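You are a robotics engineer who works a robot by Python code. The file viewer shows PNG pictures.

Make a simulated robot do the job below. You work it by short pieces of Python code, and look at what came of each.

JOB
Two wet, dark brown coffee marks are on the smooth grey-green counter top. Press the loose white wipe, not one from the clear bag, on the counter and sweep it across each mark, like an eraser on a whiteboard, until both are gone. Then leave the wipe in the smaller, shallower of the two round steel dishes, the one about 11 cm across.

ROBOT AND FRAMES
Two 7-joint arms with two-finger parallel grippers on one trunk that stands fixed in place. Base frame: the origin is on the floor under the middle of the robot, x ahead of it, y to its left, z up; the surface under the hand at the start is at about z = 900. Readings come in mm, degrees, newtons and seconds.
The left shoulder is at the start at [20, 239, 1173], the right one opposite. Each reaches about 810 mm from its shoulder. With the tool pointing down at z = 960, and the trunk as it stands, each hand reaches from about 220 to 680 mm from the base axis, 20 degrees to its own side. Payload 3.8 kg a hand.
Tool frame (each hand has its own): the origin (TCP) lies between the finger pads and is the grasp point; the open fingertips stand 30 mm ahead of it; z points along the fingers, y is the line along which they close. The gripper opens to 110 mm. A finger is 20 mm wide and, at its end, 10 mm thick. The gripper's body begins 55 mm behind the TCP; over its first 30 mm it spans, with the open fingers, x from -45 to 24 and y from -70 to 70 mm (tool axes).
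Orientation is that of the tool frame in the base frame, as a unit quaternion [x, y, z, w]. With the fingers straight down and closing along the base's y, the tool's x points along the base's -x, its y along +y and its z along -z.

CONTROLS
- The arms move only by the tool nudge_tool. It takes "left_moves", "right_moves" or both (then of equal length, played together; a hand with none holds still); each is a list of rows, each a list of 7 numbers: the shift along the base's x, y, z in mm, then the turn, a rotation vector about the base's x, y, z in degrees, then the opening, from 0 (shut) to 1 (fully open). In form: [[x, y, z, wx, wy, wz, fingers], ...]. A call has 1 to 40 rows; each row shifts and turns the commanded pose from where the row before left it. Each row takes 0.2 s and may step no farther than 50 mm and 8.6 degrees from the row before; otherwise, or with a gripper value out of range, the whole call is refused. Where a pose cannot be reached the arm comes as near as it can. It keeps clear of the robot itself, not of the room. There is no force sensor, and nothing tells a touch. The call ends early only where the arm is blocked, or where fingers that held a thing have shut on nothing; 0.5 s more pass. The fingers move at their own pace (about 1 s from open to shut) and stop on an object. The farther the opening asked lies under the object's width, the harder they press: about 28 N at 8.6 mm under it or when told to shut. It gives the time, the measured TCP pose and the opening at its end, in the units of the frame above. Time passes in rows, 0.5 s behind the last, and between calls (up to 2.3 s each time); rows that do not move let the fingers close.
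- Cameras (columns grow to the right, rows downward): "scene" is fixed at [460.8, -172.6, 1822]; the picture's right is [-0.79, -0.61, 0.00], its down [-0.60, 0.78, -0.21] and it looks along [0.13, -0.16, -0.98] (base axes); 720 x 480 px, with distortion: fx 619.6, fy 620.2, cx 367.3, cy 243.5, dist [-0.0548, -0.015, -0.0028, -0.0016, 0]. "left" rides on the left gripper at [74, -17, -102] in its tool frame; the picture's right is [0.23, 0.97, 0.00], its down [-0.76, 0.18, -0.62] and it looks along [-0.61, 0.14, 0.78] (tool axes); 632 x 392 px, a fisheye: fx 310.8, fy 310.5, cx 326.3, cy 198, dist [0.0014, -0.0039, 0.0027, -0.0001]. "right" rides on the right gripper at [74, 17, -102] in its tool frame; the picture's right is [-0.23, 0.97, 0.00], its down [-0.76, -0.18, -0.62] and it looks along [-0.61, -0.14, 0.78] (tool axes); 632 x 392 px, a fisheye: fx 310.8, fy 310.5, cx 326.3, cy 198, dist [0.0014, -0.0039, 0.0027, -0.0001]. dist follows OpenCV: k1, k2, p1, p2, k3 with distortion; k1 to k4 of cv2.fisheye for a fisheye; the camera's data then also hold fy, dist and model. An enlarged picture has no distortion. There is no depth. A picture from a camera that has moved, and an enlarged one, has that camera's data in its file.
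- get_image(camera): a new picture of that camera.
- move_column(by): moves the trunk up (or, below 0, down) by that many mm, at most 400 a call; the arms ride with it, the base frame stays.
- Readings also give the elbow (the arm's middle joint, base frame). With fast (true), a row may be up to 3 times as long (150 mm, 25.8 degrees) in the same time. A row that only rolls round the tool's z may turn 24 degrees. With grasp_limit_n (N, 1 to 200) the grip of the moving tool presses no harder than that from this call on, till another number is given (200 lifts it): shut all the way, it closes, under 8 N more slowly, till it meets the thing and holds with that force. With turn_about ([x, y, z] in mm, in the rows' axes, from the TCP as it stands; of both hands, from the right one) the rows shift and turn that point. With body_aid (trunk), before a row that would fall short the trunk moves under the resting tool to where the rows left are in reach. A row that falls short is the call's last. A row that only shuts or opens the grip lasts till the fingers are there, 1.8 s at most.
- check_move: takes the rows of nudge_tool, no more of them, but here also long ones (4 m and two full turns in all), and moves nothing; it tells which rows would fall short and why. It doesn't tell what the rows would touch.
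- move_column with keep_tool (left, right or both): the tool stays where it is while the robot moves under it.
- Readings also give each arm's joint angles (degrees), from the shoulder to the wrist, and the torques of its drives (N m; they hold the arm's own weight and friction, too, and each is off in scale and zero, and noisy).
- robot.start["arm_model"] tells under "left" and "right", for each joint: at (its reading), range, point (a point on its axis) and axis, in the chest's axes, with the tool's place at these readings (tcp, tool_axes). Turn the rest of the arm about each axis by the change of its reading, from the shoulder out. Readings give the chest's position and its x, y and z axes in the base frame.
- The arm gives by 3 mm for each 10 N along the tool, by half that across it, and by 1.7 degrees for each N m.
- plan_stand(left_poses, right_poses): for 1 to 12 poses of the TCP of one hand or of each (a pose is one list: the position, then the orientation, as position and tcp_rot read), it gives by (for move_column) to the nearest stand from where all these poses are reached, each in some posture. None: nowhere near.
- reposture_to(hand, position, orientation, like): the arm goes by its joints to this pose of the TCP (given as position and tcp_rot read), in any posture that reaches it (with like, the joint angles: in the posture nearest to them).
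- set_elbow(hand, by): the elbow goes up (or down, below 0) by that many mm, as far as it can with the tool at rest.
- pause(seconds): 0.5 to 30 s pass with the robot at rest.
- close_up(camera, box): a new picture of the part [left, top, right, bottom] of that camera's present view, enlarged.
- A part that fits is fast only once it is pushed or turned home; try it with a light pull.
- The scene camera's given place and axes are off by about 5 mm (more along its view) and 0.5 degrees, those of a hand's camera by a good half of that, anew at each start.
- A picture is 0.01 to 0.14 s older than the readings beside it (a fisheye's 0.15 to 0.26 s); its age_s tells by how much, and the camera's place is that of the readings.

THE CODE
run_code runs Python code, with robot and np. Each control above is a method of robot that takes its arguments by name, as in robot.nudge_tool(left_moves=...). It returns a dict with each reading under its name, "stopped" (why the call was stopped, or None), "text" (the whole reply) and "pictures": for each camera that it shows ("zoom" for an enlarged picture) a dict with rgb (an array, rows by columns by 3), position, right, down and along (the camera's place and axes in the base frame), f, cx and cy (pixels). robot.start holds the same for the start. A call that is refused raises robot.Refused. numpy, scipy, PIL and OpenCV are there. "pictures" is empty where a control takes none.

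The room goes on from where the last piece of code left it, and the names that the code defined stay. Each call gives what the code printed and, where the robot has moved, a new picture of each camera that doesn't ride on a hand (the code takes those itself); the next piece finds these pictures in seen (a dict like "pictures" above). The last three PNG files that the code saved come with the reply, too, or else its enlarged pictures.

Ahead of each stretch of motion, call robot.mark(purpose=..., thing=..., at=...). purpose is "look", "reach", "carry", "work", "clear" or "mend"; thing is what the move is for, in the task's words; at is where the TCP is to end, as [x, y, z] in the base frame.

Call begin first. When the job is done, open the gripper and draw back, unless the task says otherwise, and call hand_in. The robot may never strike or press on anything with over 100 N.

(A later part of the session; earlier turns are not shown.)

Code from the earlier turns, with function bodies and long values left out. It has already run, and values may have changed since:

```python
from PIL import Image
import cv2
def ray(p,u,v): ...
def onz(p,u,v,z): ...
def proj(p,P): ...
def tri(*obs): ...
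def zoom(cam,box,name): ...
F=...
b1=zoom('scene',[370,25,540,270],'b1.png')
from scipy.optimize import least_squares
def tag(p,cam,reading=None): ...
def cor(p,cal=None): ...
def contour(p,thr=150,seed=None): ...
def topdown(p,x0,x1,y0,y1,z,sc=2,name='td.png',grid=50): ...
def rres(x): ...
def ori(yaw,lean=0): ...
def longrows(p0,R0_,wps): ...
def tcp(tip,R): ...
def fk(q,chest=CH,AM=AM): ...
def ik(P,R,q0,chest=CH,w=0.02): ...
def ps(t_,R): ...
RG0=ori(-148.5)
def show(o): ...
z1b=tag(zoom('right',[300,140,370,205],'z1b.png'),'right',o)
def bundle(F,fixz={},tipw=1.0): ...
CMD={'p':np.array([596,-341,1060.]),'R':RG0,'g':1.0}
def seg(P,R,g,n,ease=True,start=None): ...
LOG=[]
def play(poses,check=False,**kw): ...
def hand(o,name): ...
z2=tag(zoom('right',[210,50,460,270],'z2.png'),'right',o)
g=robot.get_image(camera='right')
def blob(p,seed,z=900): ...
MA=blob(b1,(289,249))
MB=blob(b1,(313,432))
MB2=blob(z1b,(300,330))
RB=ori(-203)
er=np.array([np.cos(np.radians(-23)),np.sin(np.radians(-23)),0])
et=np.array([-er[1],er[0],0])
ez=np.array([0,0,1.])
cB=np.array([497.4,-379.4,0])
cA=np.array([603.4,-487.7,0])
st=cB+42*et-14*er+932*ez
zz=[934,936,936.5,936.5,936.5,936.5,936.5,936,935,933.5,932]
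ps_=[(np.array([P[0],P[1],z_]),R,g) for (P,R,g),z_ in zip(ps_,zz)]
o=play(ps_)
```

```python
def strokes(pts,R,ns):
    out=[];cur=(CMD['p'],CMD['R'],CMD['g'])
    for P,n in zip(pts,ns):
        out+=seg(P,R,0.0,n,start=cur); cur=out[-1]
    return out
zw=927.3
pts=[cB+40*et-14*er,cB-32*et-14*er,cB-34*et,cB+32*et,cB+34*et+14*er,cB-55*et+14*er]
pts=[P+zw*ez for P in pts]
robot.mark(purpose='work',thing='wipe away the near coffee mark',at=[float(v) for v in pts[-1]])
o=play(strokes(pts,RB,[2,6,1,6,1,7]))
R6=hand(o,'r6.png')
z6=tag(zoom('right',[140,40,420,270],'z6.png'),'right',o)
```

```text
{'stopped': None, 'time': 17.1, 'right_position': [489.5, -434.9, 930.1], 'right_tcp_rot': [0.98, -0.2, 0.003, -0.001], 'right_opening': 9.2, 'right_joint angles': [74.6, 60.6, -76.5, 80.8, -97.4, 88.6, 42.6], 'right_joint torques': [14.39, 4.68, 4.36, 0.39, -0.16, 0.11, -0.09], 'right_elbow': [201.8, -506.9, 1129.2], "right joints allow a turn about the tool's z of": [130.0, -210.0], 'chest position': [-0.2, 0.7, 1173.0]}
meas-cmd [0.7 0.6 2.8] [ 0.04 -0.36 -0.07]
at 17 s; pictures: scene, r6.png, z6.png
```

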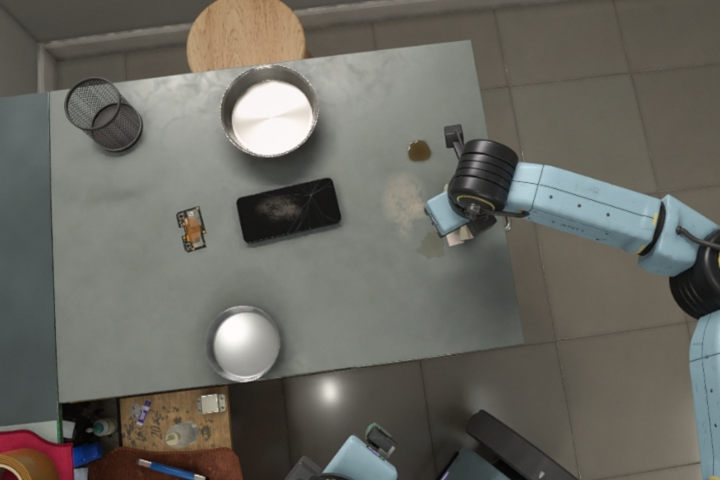

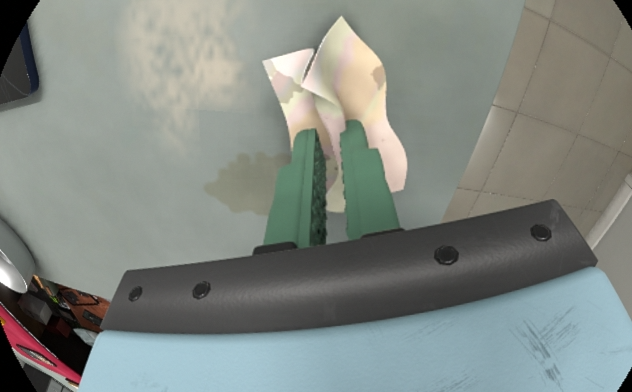

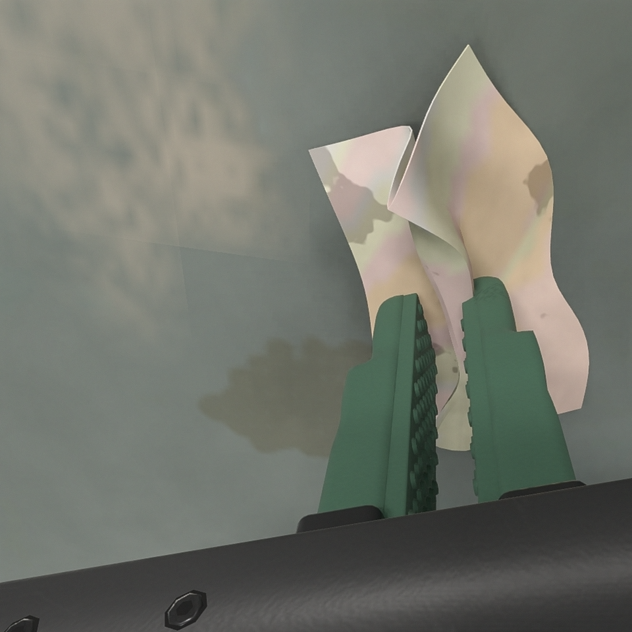

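```python
s6=tag(zoom('scene',[385,195,475,285],'s6.png'),'scene')
topdown(s6,440,580,-460,-300,900,4,'td1.png',20)
topdown(z6,440,580,-460,-300,900,4,'td2.png',20);
```

```text
at 17 s; pictures: s6.png, td1.png, td2.png
```

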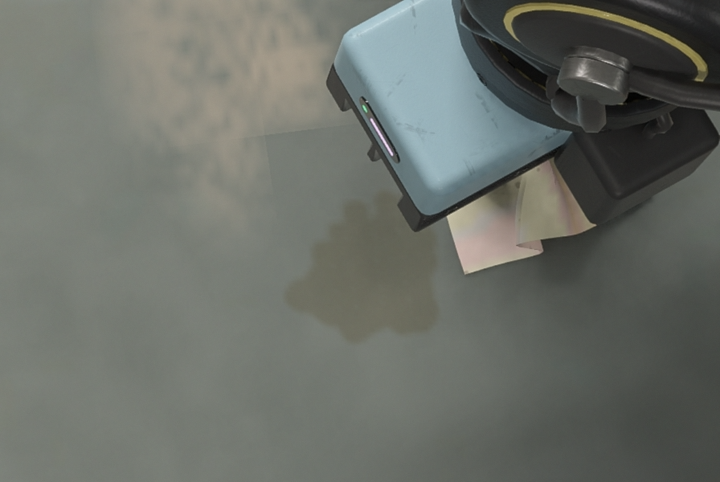

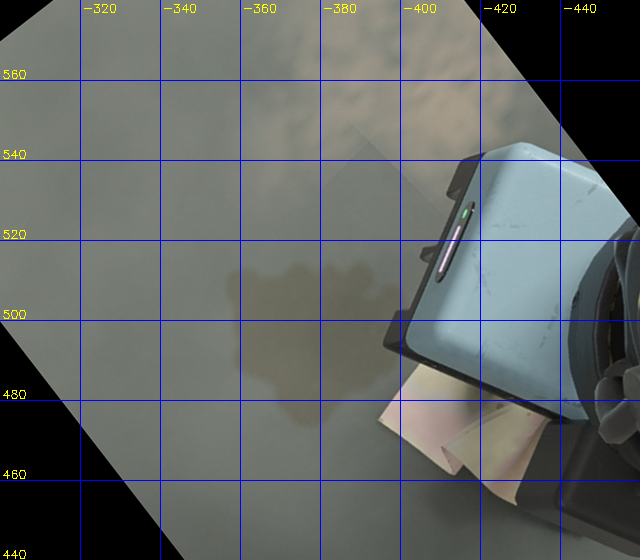

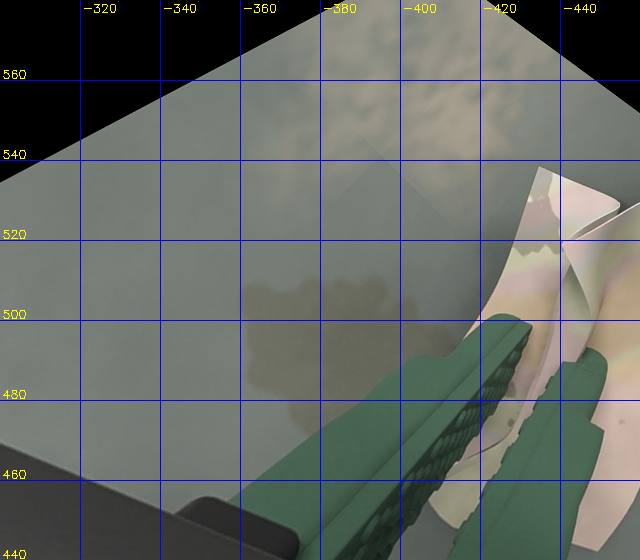

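```python
zw=926.0
pts=[cB+38*et+12*er,cB-42*et-14*er,cB+38*et-12*er,cB-62*et+6*er]
pts=[cB+38*et+12*er,cB+40*et+2*er,cB-42*et+0*er,cB-44*et-13*er,cB+38*et-14*er,cB+40*et-4*er,cB-64*et+8*er]
pts=[P+zw*ez for P in pts]
robot.mark(purpose='work',thing='wipe away the near coffee mark',at=[float(v) for v in pts[-1]])
o=play(strokes(pts,RB,[8,1,7,1,7,1,8]))
R7=hand(o,'r7.png')
z7=tag(zoom('right',[140,40,420,270],'z7.png'),'right',o)
s7=tag(zoom('scene',[385,195,475,285],'s7.png'),'scene')
```

```text
{'stopped': None, 'time': 24.2, 'right_position': [479.8, -439.3, 932.3], 'right_tcp_rot': [0.98, -0.2, 0.003, -0.001], 'right_opening': 9.1, 'right_joint angles': [73.7, 62.4, -75.9, 82.4, -97.4, 88.4, 42.4], 'right_joint torques': [11.88, 5.4, 3.56, 0.16, -0.33, 0.05, -0.12], 'right_elbow': [189.7, -509.6, 1130.8], "right joints allow a turn about the tool's z of": [130.0, -210.0], 'chest position': [-0.9, 0.9, 1174.2]}
meas-cmd [0.  2.1 6.3] [ 0.04 -0.36 -0.07]
at 24 s; pictures: scene, r7.png, z7.png, s7.png
```

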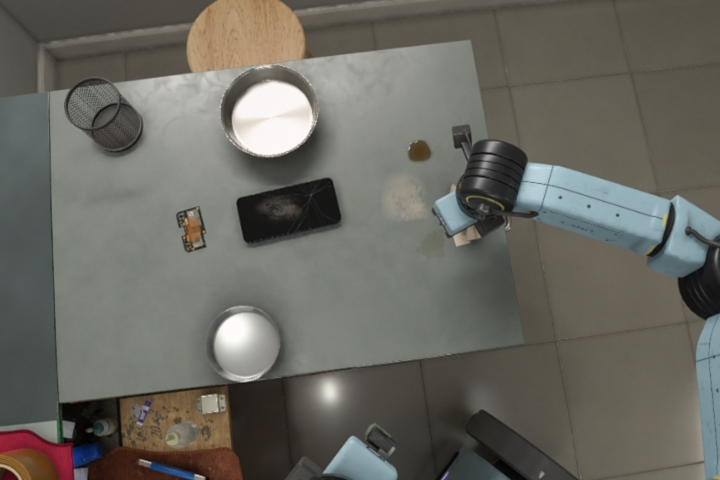

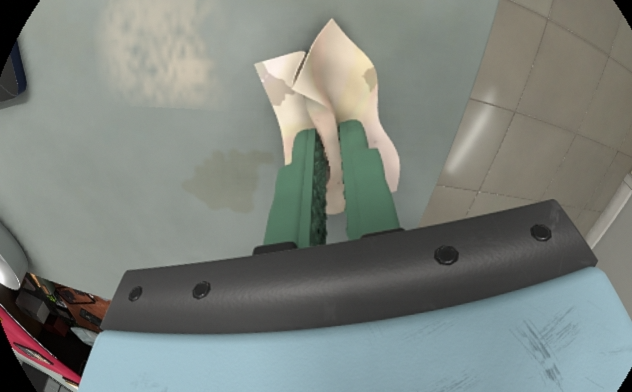

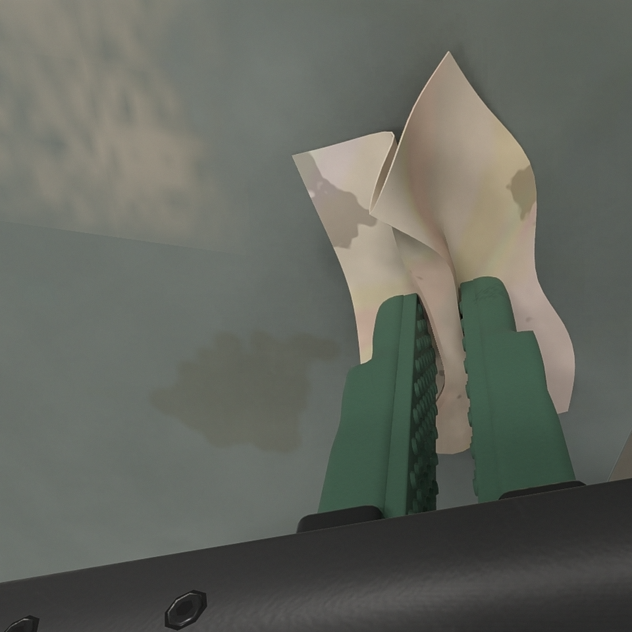

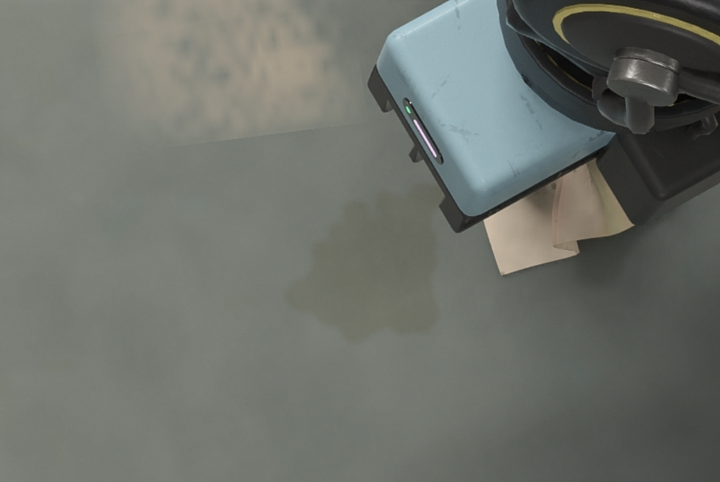

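```python
def stain(p,c,half=60,name=None,sc=4,vmax=.16):
    im=topdown(p,c[0]-half,c[0]+half,c[1]-half,c[1]+half,900,sc,None,0).astype(float)
    im=cv2.GaussianBlur(im,(0,0),3)
    d=np.log((im[...,0]+1)/(im[...,2]+1))
    ok=(im.mean(2)>70)&(im.mean(2)<190)&(np.abs(d)<.25)
    d=d-np.percentile(d[ok],25)
    v=cv2.applyColorMap(np.clip((d+.01)/vmax*255,0,255).astype(np.uint8),cv2.COLORMAP_TURBO)[...,::-1].copy()
    n=d.shape[0]//2
    print(np.round(d[n-100:n+101:25,n-125:n+126:25]*1000).astype(int))
    if name: Image.fromarray(v).save(name)
    return v
Image.fromarray(np.hstack([stain(s6,cB),stain(s7,cB)])).save('st.png')
def jac(o):
    P,R,pts,ax=fk(o['right_joint angles']); P=P+30*R.apply([0,0,1]); return np.cross(ax,P-pts)/1000
for oo in LOG: print(oo['right_position'],oo['right_joint torques'],jac(oo)[:,2].round(2))
```

```text
[[  16    2    0    8    4    1   -3    4    1    8    0]
 [   2   -4   -2    4    4    2    2    1    0    5  -97]
 [   6   -1  104   86  117  108  108   99   20    6 -183]
 [   2    4  103  110  112  112  112  103  110 -135 -230]
 [   3    7  107  112  114  114  105  103   31 -208 -218]
 [   2    3  109  113  117  109  108  111   96 -109 -198]
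 [   3    7   11   78  118  113  106  103    4  135  162]
 [   2    4    5    7  111  108   28    1  134  134   84]
 [   2    2    5    4    8   16    1    2  110  144  159]]
[[  14    4   -2    0    1    3    2    1    4    0    3]
 [   1    3    6    4    1    3   -3    0    2    4    3]
 [  -1    3   63   52   74   69   72   69   12    3    0]
 [   5    4   65   67   75   69   71   66   76    6   10]
 [   3    8   66   71   75   70   76   67   76   73   34]
 [   5    3   71   76   76   75   74   73   68    5 -155]
 [   1    4    8   54   75   74   76   68    0   25 -215]
 [   2    4    3    6   71   70   21    0    3   -2  159]
 [  -1    2    3    3    6    7    0    3   12  114  171]]
[602.9, -343.1, 938.0] [25.0, 2.06, 4.11, 0.76, -0.01, 0.08, -0.05] [ 0.58  0.02  0.22  0.05 -0.   -0.    0.  ]
[602.9, -342.0, 930.4] [21.79, 0.97, 3.55, 0.43, 0.07, 0.03, -0.09] [ 0.58  0.02  0.22  0.05 -0.   -0.    0.  ]
[602.8, -341.9, 930.4] [21.79, 1.34, 3.57, 0.45, 0.05, -0.02, -0.1] [ 0.58  0.02  0.22  0.05 -0.   -0.    0.  ]
[501.3, -335.2, 933.1] [19.72, 3.21, 5.75, 0.49, 0.09, 0.05, -0.12] [ 0.48  0.03  0.32  0.05 -0.   -0.    0.  ]
[489.5, -434.9, 930.1] [14.39, 4.68, 4.36, 0.39, -0.16, 0.11, -0.09] [ 0.47  0.05  0.32  0.04 -0.   -0.   -0.  ]
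[479.8, -439.3, 932.3] [11.88, 5.4, 3.56, 0.16, -0.33, 0.05, -0.12] [ 0.46  0.06  0.32  0.04 -0.   -0.   -0.  ]
at 24 s; pictures: st.png
```

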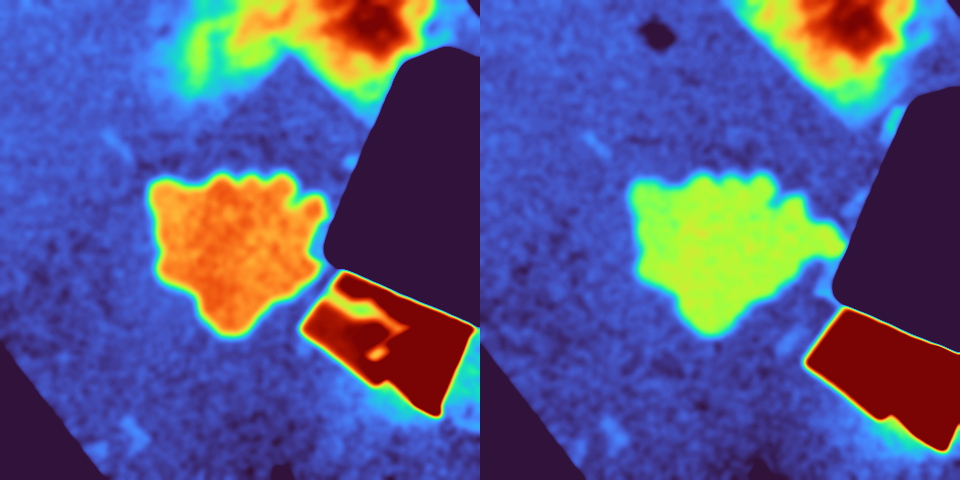

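```python
o=robot.pause(seconds=3); show(o)
s8=tag(zoom('scene',[385,195,475,285],'s8.png'),'scene')
stain(s8,cB,name='st.png');
```

```text
{'stopped': None, 'time': 27.2, 'right_position': [479.8, -439.3, 932.3], 'right_tcp_rot': [0.98, -0.2, 0.003, -0.001], 'right_opening': 9.1, 'right_joint angles': [73.7, 62.4, -75.9, 82.4, -97.4, 88.4, 42.4], 'right_joint torques': [12.51, 4.91, 3.54, 0.03, -0.33, 0.17, -0.08], 'right_elbow': [189.7, -509.6, 1130.8], 'chest position': [-0.9, 0.9, 1174.2]}
[[  14    5    2    1    2    3    4   -1    4   -1    4]
 [   3    5    3    4    1    0   -1    0    4    1    3]
 [   4    6   47   43   60   54   56   52   11    1    1]
 [   3    4   47   53   59   61   57   56   59    8    8]
 [   2    2   51   56   60   57   61   53   55   57   31]
 [   4    3   50   59   63   59   58   57   53    4 -114]
 [   5    5    9   46   60   58   61   55    3   17 -215]
 [  -1    5    0    4   58   61   17    3    4   -1  158]
 [   0    1    2    2    6    6    3    5   12  113  171]]
at 27 s; pictures: scene, s8.png, st.png
```

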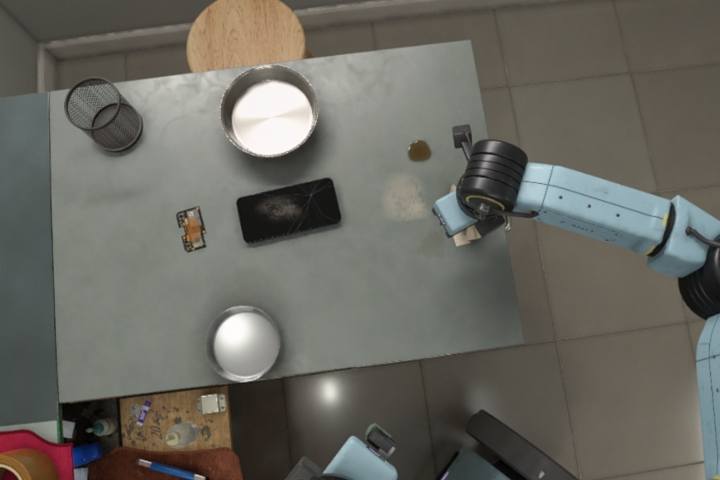

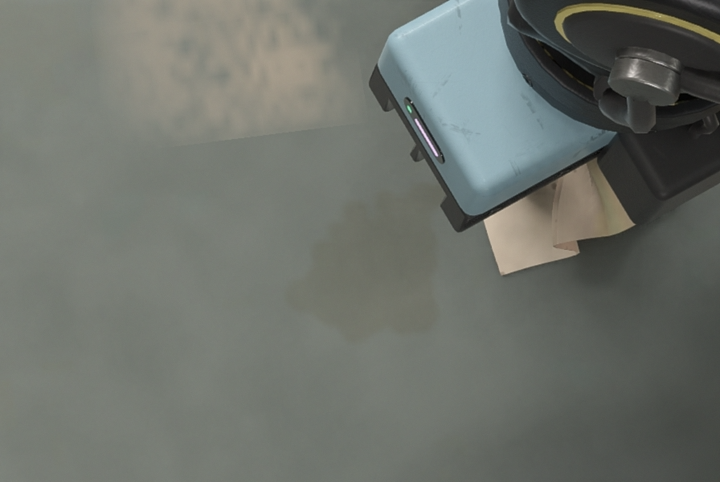

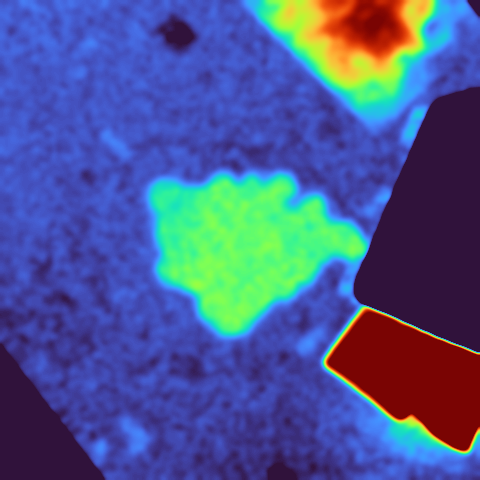

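```python
RA=ori(-203,-14)
st=tcp(cA-48*et-4*er+907*ez,RA)
robot.mark(purpose='carry',thing='loose white wipe to the far coffee mark',at=[float(v) for v in st])
ps_=seg(st,RA,0.0,8)
zz=[934,939,941,941,941,940,938,st[2]]
ps_=[(np.array([P[0],P[1],z_]),R,g) for (P,R,g),z_ in zip(ps_,zz)]
o=play(ps_)
R9=hand(o,'r9.png')
z9=tag(zoom('right',[170,40,450,270],'z9.png'),'right',o)
ptsA=[cA-42*et-4*er,cA+32*et-4*er,cA+34*et+11*er,cA-32*et+11*er,cA-34*et+26*er,cA+62*et+24*er]
play(strokes([tcp(P+899*ez,RA) for P in ptsA],RA,[2,6,1,6,1,8]),check=True)
```

```text
{'stopped': None, 'time': 29.1, 'right_position': [573.4, -527.2, 935.8], 'right_tcp_rot': [0.973, -0.198, 0.119, 0.024], 'right_opening': 9.1, 'right_joint angles': [76.5, 52.5, -74.3, 52.8, -104.9, 76.0, 23.0], 'right_joint torques': [20.57, 3.86, 4.53, 0.59, -0.23, -0.31, -0.07], 'right_elbow': [232.6, -476.9, 1129.7], "right joints allow a turn about the tool's z of": [150.0, -190.0], 'chest position': [-0.1, -0.8, 1173.2]}
meas-cmd [-0.9  0.3 -0.3] [ 0.05  0.05 -0.  ]
every row is in reach
at 29 s; pictures: scene, r9.png, z9.png
```

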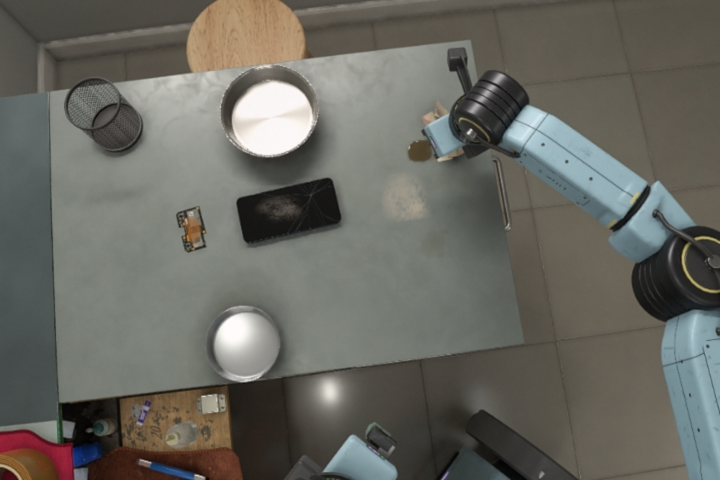

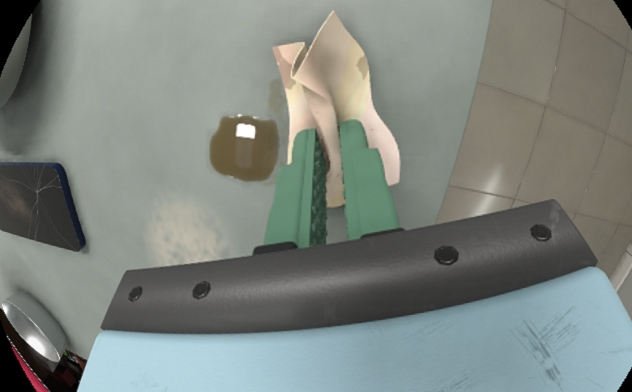

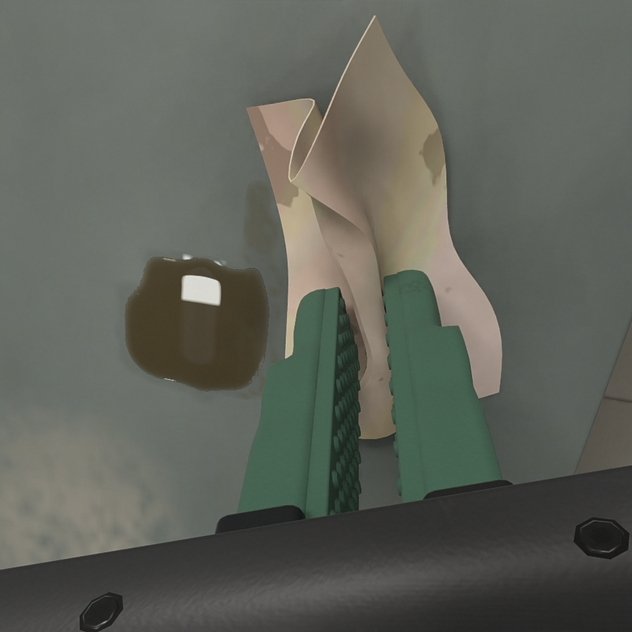

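```python
pp=[tcp(P+899.6*ez,RA) for P in ptsA]
robot.mark(purpose='work',thing='wipe away the far coffee mark',at=[float(v) for v in pp[-1]])
o=play(strokes(pp,RA,[2,7,1,7,1,8]))
R10=hand(o,'r10.png')
z10=tag(zoom('right',[240,40,520,270],'z10.png'),'right',o)
s10=tag(zoom('scene',[360,100,500,280],'s10.png'),'scene')
```

```text
{'stopped': None, 'time': 34.6, 'right_position': [643.9, -437.0, 931.5], 'right_tcp_rot': [0.972, -0.198, 0.122, 0.025], 'right_opening': 9.1, 'right_joint angles': [80.2, 32.8, -75.7, 33.6, -107.8, 75.0, 23.8], 'right_joint torques': [18.91, 1.82, 2.57, 0.81, 0.26, 0.08, -0.06], 'right_elbow': [303.5, -388.9, 1131.8], "right joints allow a turn about the tool's z of": [150.0, -190.0], 'chest position': [-0.8, -0.1, 1173.6]}
meas-cmd [0.9 0.2 2.8] [-0.14 -0.28 -0.03]
at 35 s; pictures: scene, r10.png, z10.png, s10.png
```

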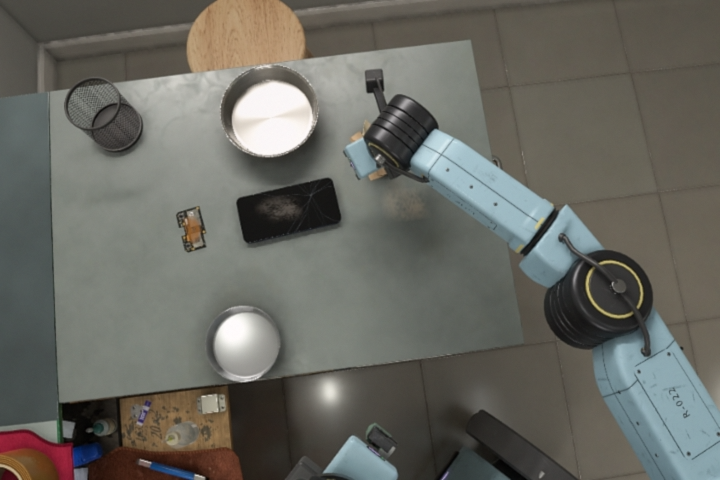

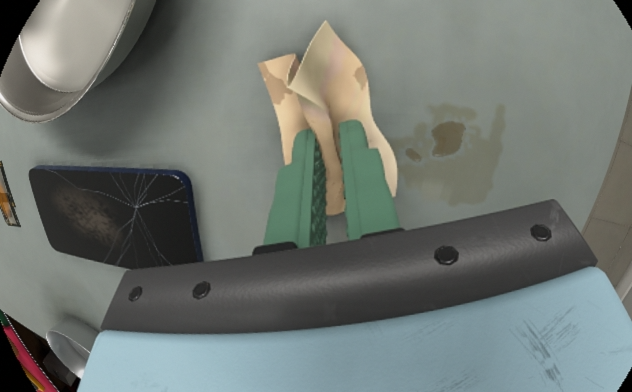

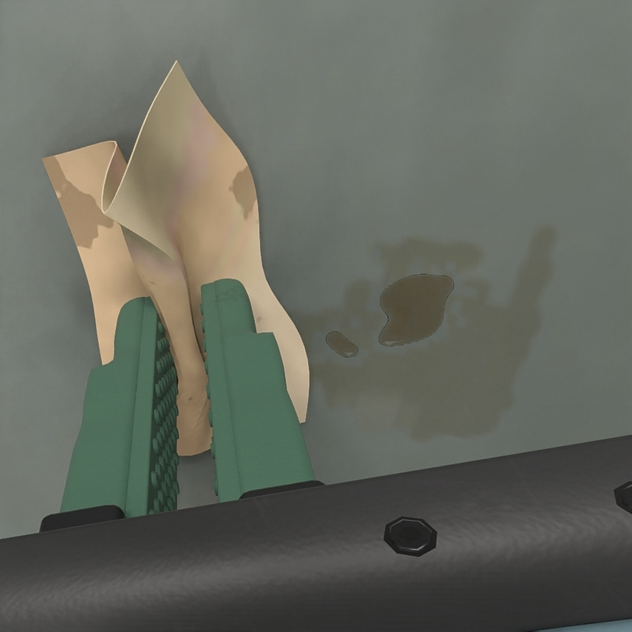

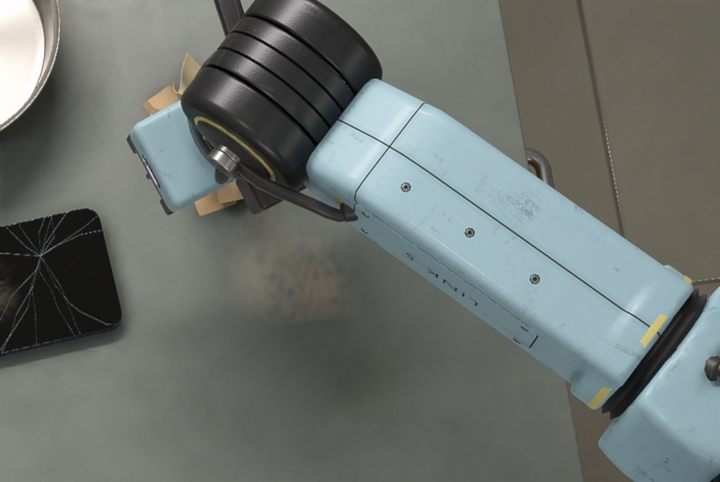

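```python
def loc(p,u,v):
    P=onz(cor(p),u,v,900); return P.round(1),'er %.1f et %.1f'%((P-cA)@er,(P-cA)@et)
for uv in [(415,310),(450,278),(382,342),(385,290),(440,325),(341,344),(545,230),(450,438),(420,240),(310,320)]: print(uv,loc(z10,*uv))
topdown(z10,540,700,-560,-400,900,4,'td1.png',20);
```

```text
(415, 310) (array([ 619.5, -489.5,  900. ]), 'er 15.5 et 4.7')
(450, 278) (array([ 622., -500.,  900.]), 'er 21.9 et -4.0')
(382, 342) (array([ 616.6, -478.8,  900. ]), 'er 8.7 et 13.4')
(385, 290) (array([ 628.4, -485.6,  900. ]), 'er 22.2 et 11.7')
(440, 325) (array([ 612.4, -492.9,  900. ]), 'er 10.3 et -1.3')
(341, 344) (array([ 622.1, -469.8,  900. ]), 'er 10.3 et 23.8')
(545, 230) (array([ 619.8, -522.8,  900. ]), 'er 28.8 et -25.9')
(450, 438) (array([ 580.9, -481.4,  900. ]), 'er -23.1 et -3.0')
(420, 240) (array([ 634.5, -498. ,  900. ]), 'er 32.6 et 2.7')
(310, 320) (array([ 632.4, -466.4,  900. ]), 'er 18.3 et 31.0')
at 35 s; pictures: td1.png
```

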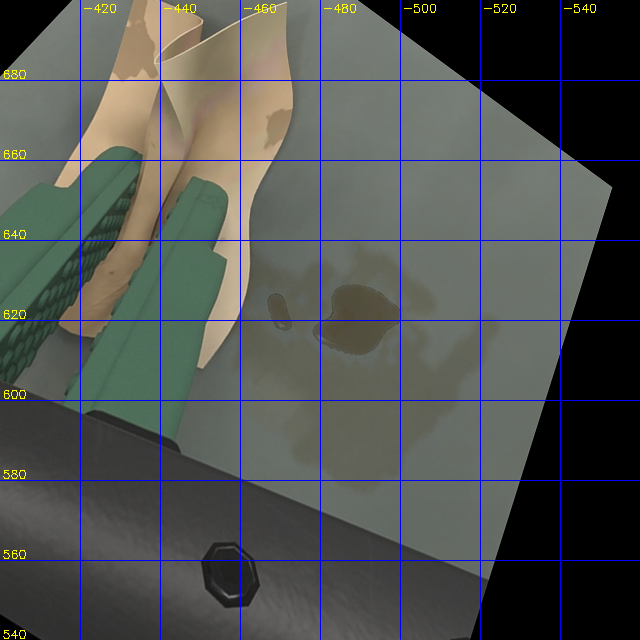

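```python
ptsA2=[cA-28*et+24*er,cA-30*et+13*er,cA+66*et+13*er]
pp=[tcp(P+900.2*ez,RA) for P in ptsA2]
robot.mark(purpose='work',thing='wipe away the far coffee mark',at=[float(v) for v in pp[-1]])
o=play(strokes(pp,RA,[12,1,12]))
R11=hand(o,'r11.png')
z11=tag(zoom('right',[240,40,520,270],'z11.png'),'right',o)
z11b=tag(zoom('right',[385,70,525,210],'z11b.png'),'right',o)
```

```text
{'stopped': None, 'time': 39.9, 'right_position': [634.5, -429.8, 932.7], 'right_tcp_rot': [0.972, -0.198, 0.121, 0.025], 'right_opening': 9.1, 'right_joint angles': [79.2, 36.4, -75.8, 42.0, -108.3, 76.2, 28.6], 'right_joint torques': [21.04, 1.34, 3.08, 0.5, 0.18, -0.01, -0.1], 'right_elbow': [292.3, -408.2, 1126.1], "right joints allow a turn about the tool's z of": [140.0, -200.0], 'chest position': [-0.6, -0.1, 1173.6]}
meas-cmd [ 0.  -0.6  3.4] [-0.11 -0.17 -0.03]
at 40 s; pictures: scene, r11.png, z11.png, z11b.png
```

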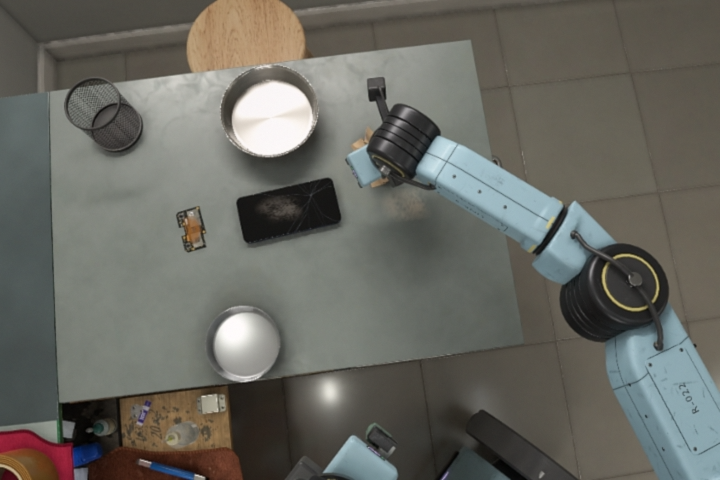

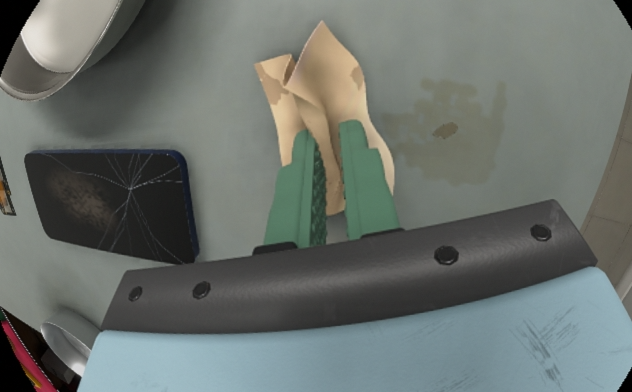

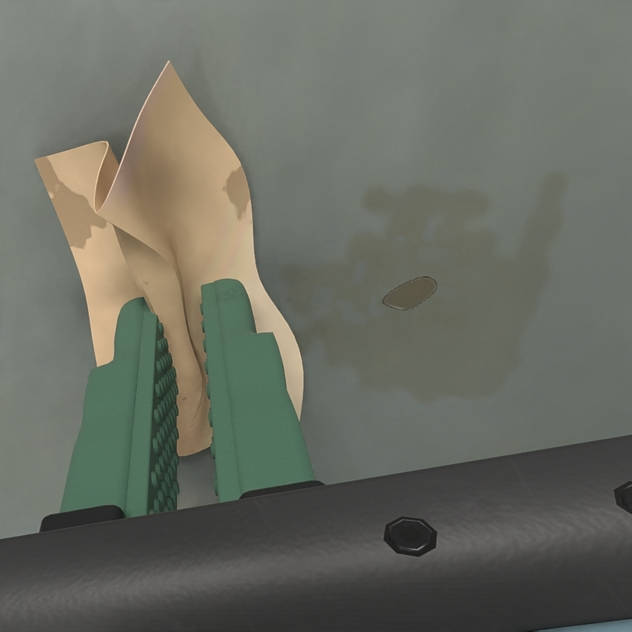

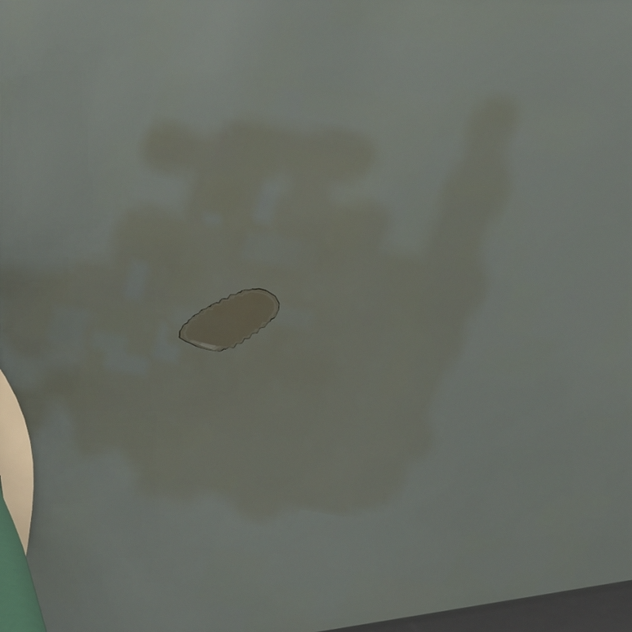

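```python
for uv in [(230,320),(180,335),(278,298)]: print(uv,loc(z11b,*uv))
Pd=onz(cor(z11b),230,320,900); Pd[2]=0
ptsA3=[Pd-24*et+9*er,Pd-24*et-8*er,Pd+12*et-8*er,Pd+58*et-2*er]
pp=[tcp(P+900.2*ez,RA) for P in ptsA3]
robot.mark(purpose='work',thing='wipe away the far coffee mark',at=[float(v) for v in pp[-1]])
ps_=strokes(pp[:2],RA,[12,3])
ps_+=seg(pp[2],RA,0.0,8,ease=False,start=ps_[-1]); ps_+=seg(pp[3],RA,0.0,7,ease=False,start=ps_[-1])
o=play(ps_)
R12=hand(o,'r12.png')
z12=tag(zoom('right',[240,10,520,240],'z12.png'),'right',o)
z12b=tag(zoom('right',[380,60,525,205],'z12b.png'),'right',o)
```

```text
(230, 320) (array([ 613.8, -483.2,  900. ]), 'er 7.9 et 8.2')
(180, 335) (array([ 615.8, -476.7,  900. ]), 'er 7.2 et 15.0')
(278, 298) (array([ 612.9, -489.8,  900. ]), 'er 9.6 et 1.8')
{'stopped': None, 'time': 46.3, 'right_position': [629.1, -426.8, 933.3], 'right_tcp_rot': [0.972, -0.198, 0.121, 0.025], 'right_opening': 9.1, 'right_joint angles': [78.6, 38.2, -75.6, 46.2, -108.6, 76.8, 30.8], 'right_joint torques': [19.8, 1.01, 3.55, 0.51, 0.08, -0.17, -0.08], 'right_elbow': [286.0, -418.3, 1127.1], "right joints allow a turn about the tool's z of": [140.0, -200.0], 'chest position': [-0.7, -0.1, 1173.5]}
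meas-cmd [ 1.1 -0.6  4. ] [-0.11 -0.17 -0.03]
at 46 s; pictures: scene, r12.png, z12.png, z12b.png
```

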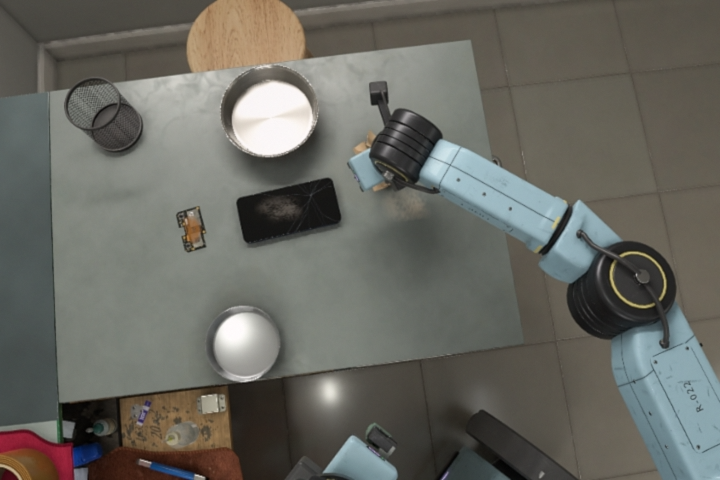

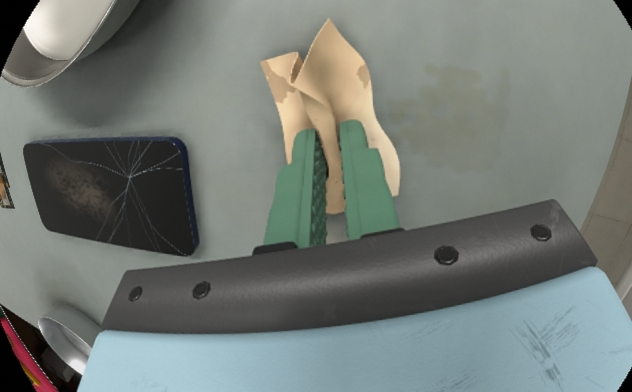

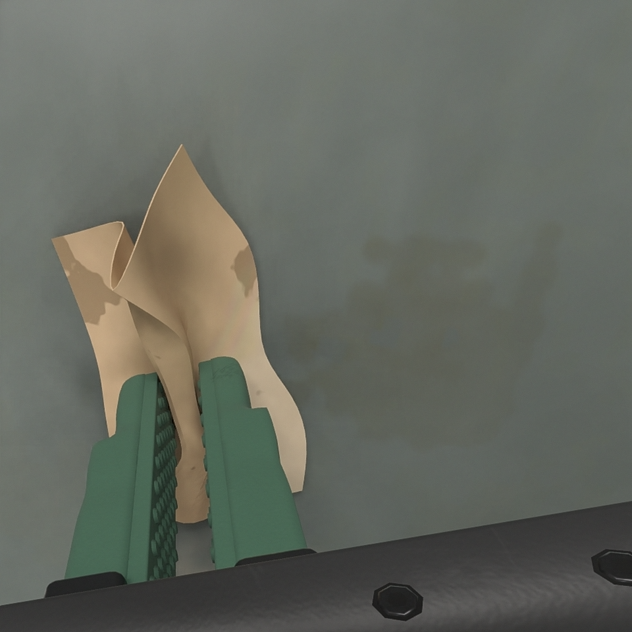

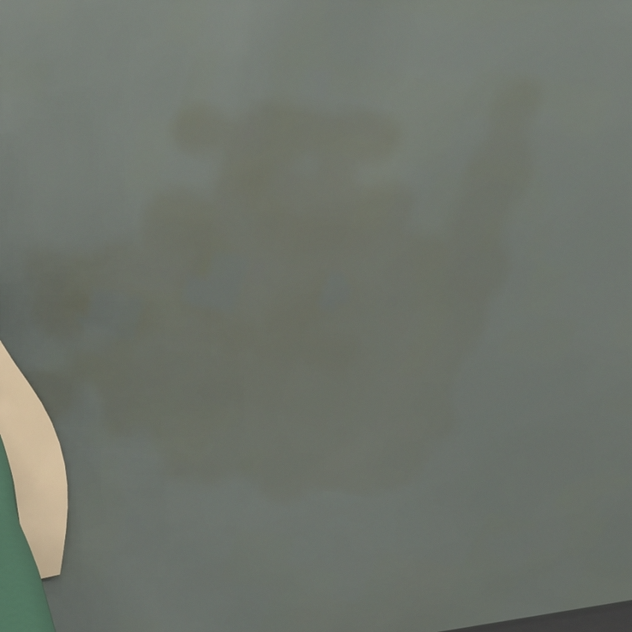

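```python
oo=least_squares(rres,[620,-92,930,55]); DISH=oo.x; print('rim',DISH.round(1),np.abs(oo.fun).max())
RDs=ori(-172,-7)
ex=np.array([np.cos(np.radians(8)),np.sin(np.radians(8)),0])
tipD=np.array([DISH[0],DISH[1],0])-9*ex
robot.mark(purpose='carry',thing='wipe to the smaller steel dish',at=[float(v) for v in tcp(tipD+908*ez,RDs)])
Rm=ori(-199,-12)
mid=tcp([618,-400,968],Rm)
ps_=seg(mid,Rm,0.0,6)
p0=CMD['p']
ps_=[(np.array([*(p0+(mid-p0)*a)[:2],p0[2]+(mid[2]-p0[2])*b]),R,g) for (P,R,g),a,b in zip(ps_,[0,.06,.25,.55,.85,1],[.1,.32,.6,.82,.95,1])]
play(ps_+seg(tcp(tipD+965*ez,RDs),RDs,0.0,12,start=ps_[-1])+seg(tcp(tipD+908*ez,RDs),RDs,0.0,4,start=(tcp(tipD+965*ez,RDs),RDs,0.0)),check=True)
o=play(ps_)
R13=hand(o,'r13.png')
z13=tag(zoom('right',[300,0,500,170],'z13.png'),'right',o)
L13=tag(robot.get_image(camera='left')['pictures']['left'],'left',o)
u,v=proj(cor(L13),[618,-400,960]); zl13=tag(zoom('left',[int(u-45),int(v-45),int(u+45),int(v+45)],'zl13.png'),'left',o)
```

```text
rim [627.  -89.8 924.4  54.2] 1.2899364246631961
every row is in reach
{'stopped': None, 'time': 48.0, 'right_position': [612.8, -398.1, 997.6], 'right_tcp_rot': [0.981, -0.166, 0.103, 0.02], 'right_opening': 9.1, 'right_joint angles': [83.9, 41.2, -74.9, 56.6, -106.7, 86.6, 33.2], 'right_joint torques': [23.81, 1.99, 4.97, 0.89, -0.09, -0.05, -0.06], 'right_elbow': [282.3, -430.5, 1151.7], "right joints allow a turn about the tool's z of": [140.0, -200.0], 'chest position': [0.4, -1.3, 1173.6]}
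meas-cmd [ 0.7 -0.1  0.3] [-0.28  0.06 -0.24]
at 48 s; pictures: scene, r13.png, z13.png, zl13.png
```

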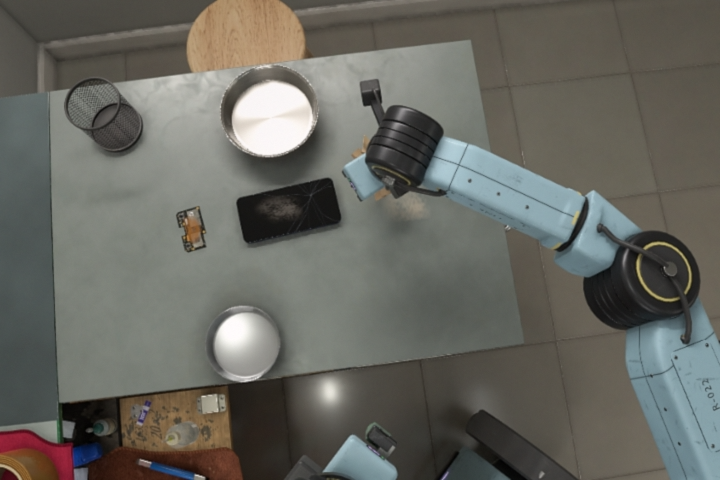

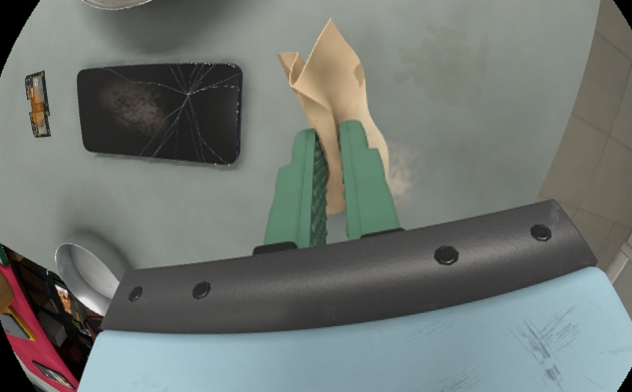

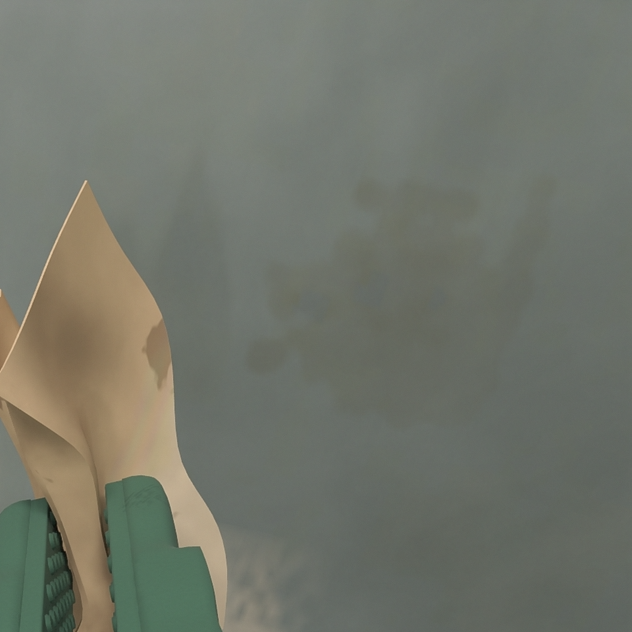

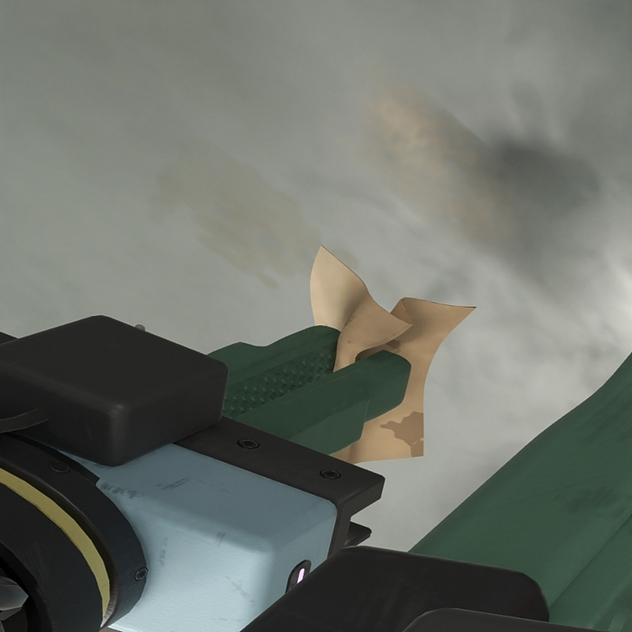

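```python
ps_=seg(tcp(tipD+960*ez,RDs),RDs,0.0,12)
ps_=[(P+np.array([-25,0,0])*np.sin(np.pi*(P[1]-CMD['p'][1])/(ps_[-1][0][1]-CMD['p'][1])),R,g) for P,R,g in ps_]
o=play(ps_); o14=o
R14=hand(o,'r14.png')
zl14=tag(zoom('left',[225,125,335,235],'zl14.png'),'left',o)
s14=tag(zoom('scene',[350,105,500,285],'s14.png'),'scene')
```

```text
{'stopped': None, 'time': 50.8, 'right_position': [614.3, -91.9, 990.6], 'right_tcp_rot': [0.996, 0.07, 0.061, -0.004], 'right_opening': 9.0, 'right_joint angles': [86.3, 9.0, -79.4, 49.0, -103.1, 89.1, 31.1], 'right_joint torques': [25.65, -0.2, 4.25, 0.86, -0.17, -0.13, -0.04], 'right_elbow': [340.8, -259.1, 1155.4], "right joints allow a turn about the tool's z of": [140.0, -200.0], 'chest position': [0.3, 0.6, 1172.7]}
meas-cmd [-0.1 -0.3  0.8] [-0.03 -0.01  0.04]
at 51 s; pictures: scene, r14.png, zl14.png, s14.png
```

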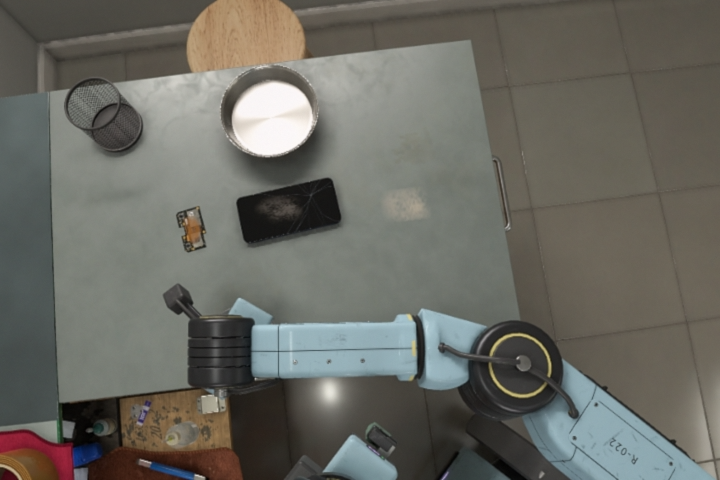

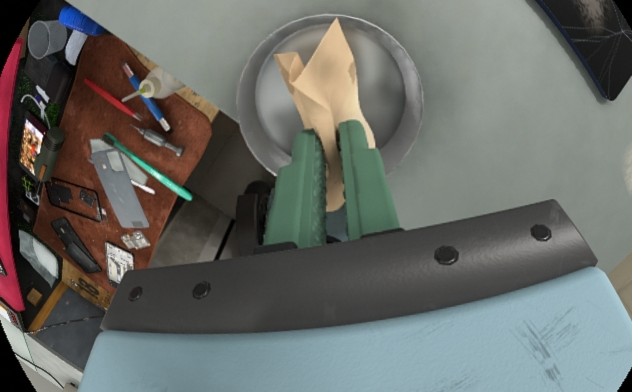

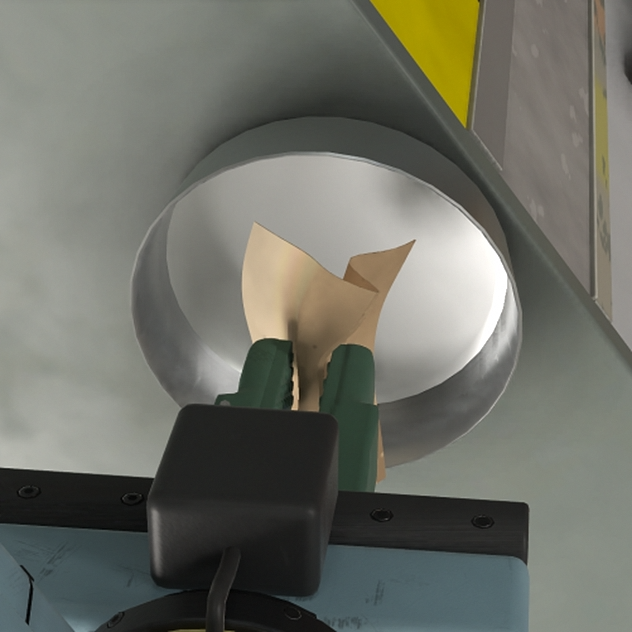

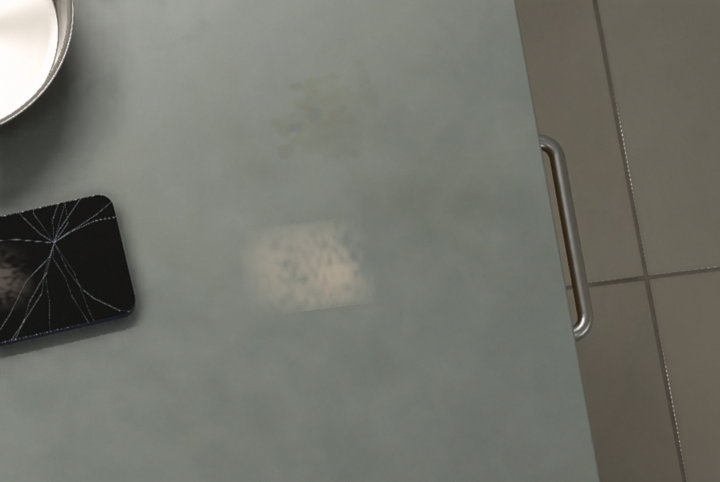

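```python
sa=tag(zoom('scene',[374,106,464,196],'sa.png'),'scene'); v1=stain(sa,cA,vmax=.08)
o=robot.pause(seconds=15); show(o)
sb=tag(zoom('scene',[374,106,464,196],'sb.png'),'scene'); v2=stain(sb,cA,vmax=.08)
sc_=tag(zoom('scene',[385,195,475,285],'sc.png'),'scene'); v3=stain(sc_,cB,vmax=.08)
z15=tag(zoom('right',[220,0,440,220],'z15.png'),'right',o)
Image.fromarray(sb['rgb']).save('sb.png')
Image.fromarray(np.hstack([v1,v2,v3])).save('st.png')
```

```text
[[ 0 52 22 27 49 37 60 34 36 19  1]
 [41 37 18 51 33 31 54 36 30 19 15]
 [17 43 36 37 39 38 46 52 39 10 14]
 [ 5 35 38 40 55 63 22 35 34 19 23]
 [17  3 44 47 40 45 39 27 45 22  7]
 [ 7 -1 33 29 30 36 31 25 29 17 10]
 [-3 -2  0 24 30 29 20 26 16  5  4]
 [ 0  1  7  5 20 27 20 24 -2 -4  8]
 [-3  2 13  6  3  9 16  0  3 -2 -2]]
{'stopped': None, 'time': 65.8, 'right_position': [614.1, -91.7, 990.3], 'right_tcp_rot': [0.996, 0.07, 0.061, -0.004], 'right_opening': 9.0, 'right_joint angles': [86.3, 9.0, -79.4, 49.1, -103.1, 89.1, 31.1], 'right_joint torques': [26.07, 0.19, 4.38, 0.74, -0.09, -0.06, -0.07], 'right_elbow': [343.3, -261.9, 1155.3], 'chest position': [0.3, 0.6, 1172.7]}
[[-1  9  5  6  6  7 18  8  5 20  0]
 [ 8 12 16 22  7  4 10  5 15 19 17]
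 [ 4  7  5  5  8  4  6 11 12 10  2]
 [ 3 12 10  3  9  9  8  7 14  9  3]
 [15  0 26 17  2  5  1  7 19  2  5]
 [ 4  0  8  4  5  3  5  4  8  3 10]
 [-3  1  3  6  4  5  2  3  3  7  5]
 [-1  4  4  0  4  4  2 -1 -5 -4  4]
 [ 0  2 13  4  1  2 -3 -2  0 -1  0]]
[[10 -1  3  2  1  2  1 -1  2  1  1]
 [ 1  1  1  3  0 -1 -2  0  1  1  0]
 [ 1 -1  2  3 -4  2  2 -1  2 -1  1]
 [ 4  1  2  5  0  2 -1  2 -1  2  9]
 [-1  2  1  1  0  0  4 -1  0  0  4]
 [ 1  3  3  3  1  1  1  1 -4  0  1]
 [ 0  3  2  2  1  2  1 -5  3  3  2]
 [ 2  2  0  0  0 -1  2  1  0  1  2]
 [ 1  2  0  0 -3 -1  2  1 14  0  1]]
at 66 s; pictures: scene, z15.png, sb.png, st.png
```

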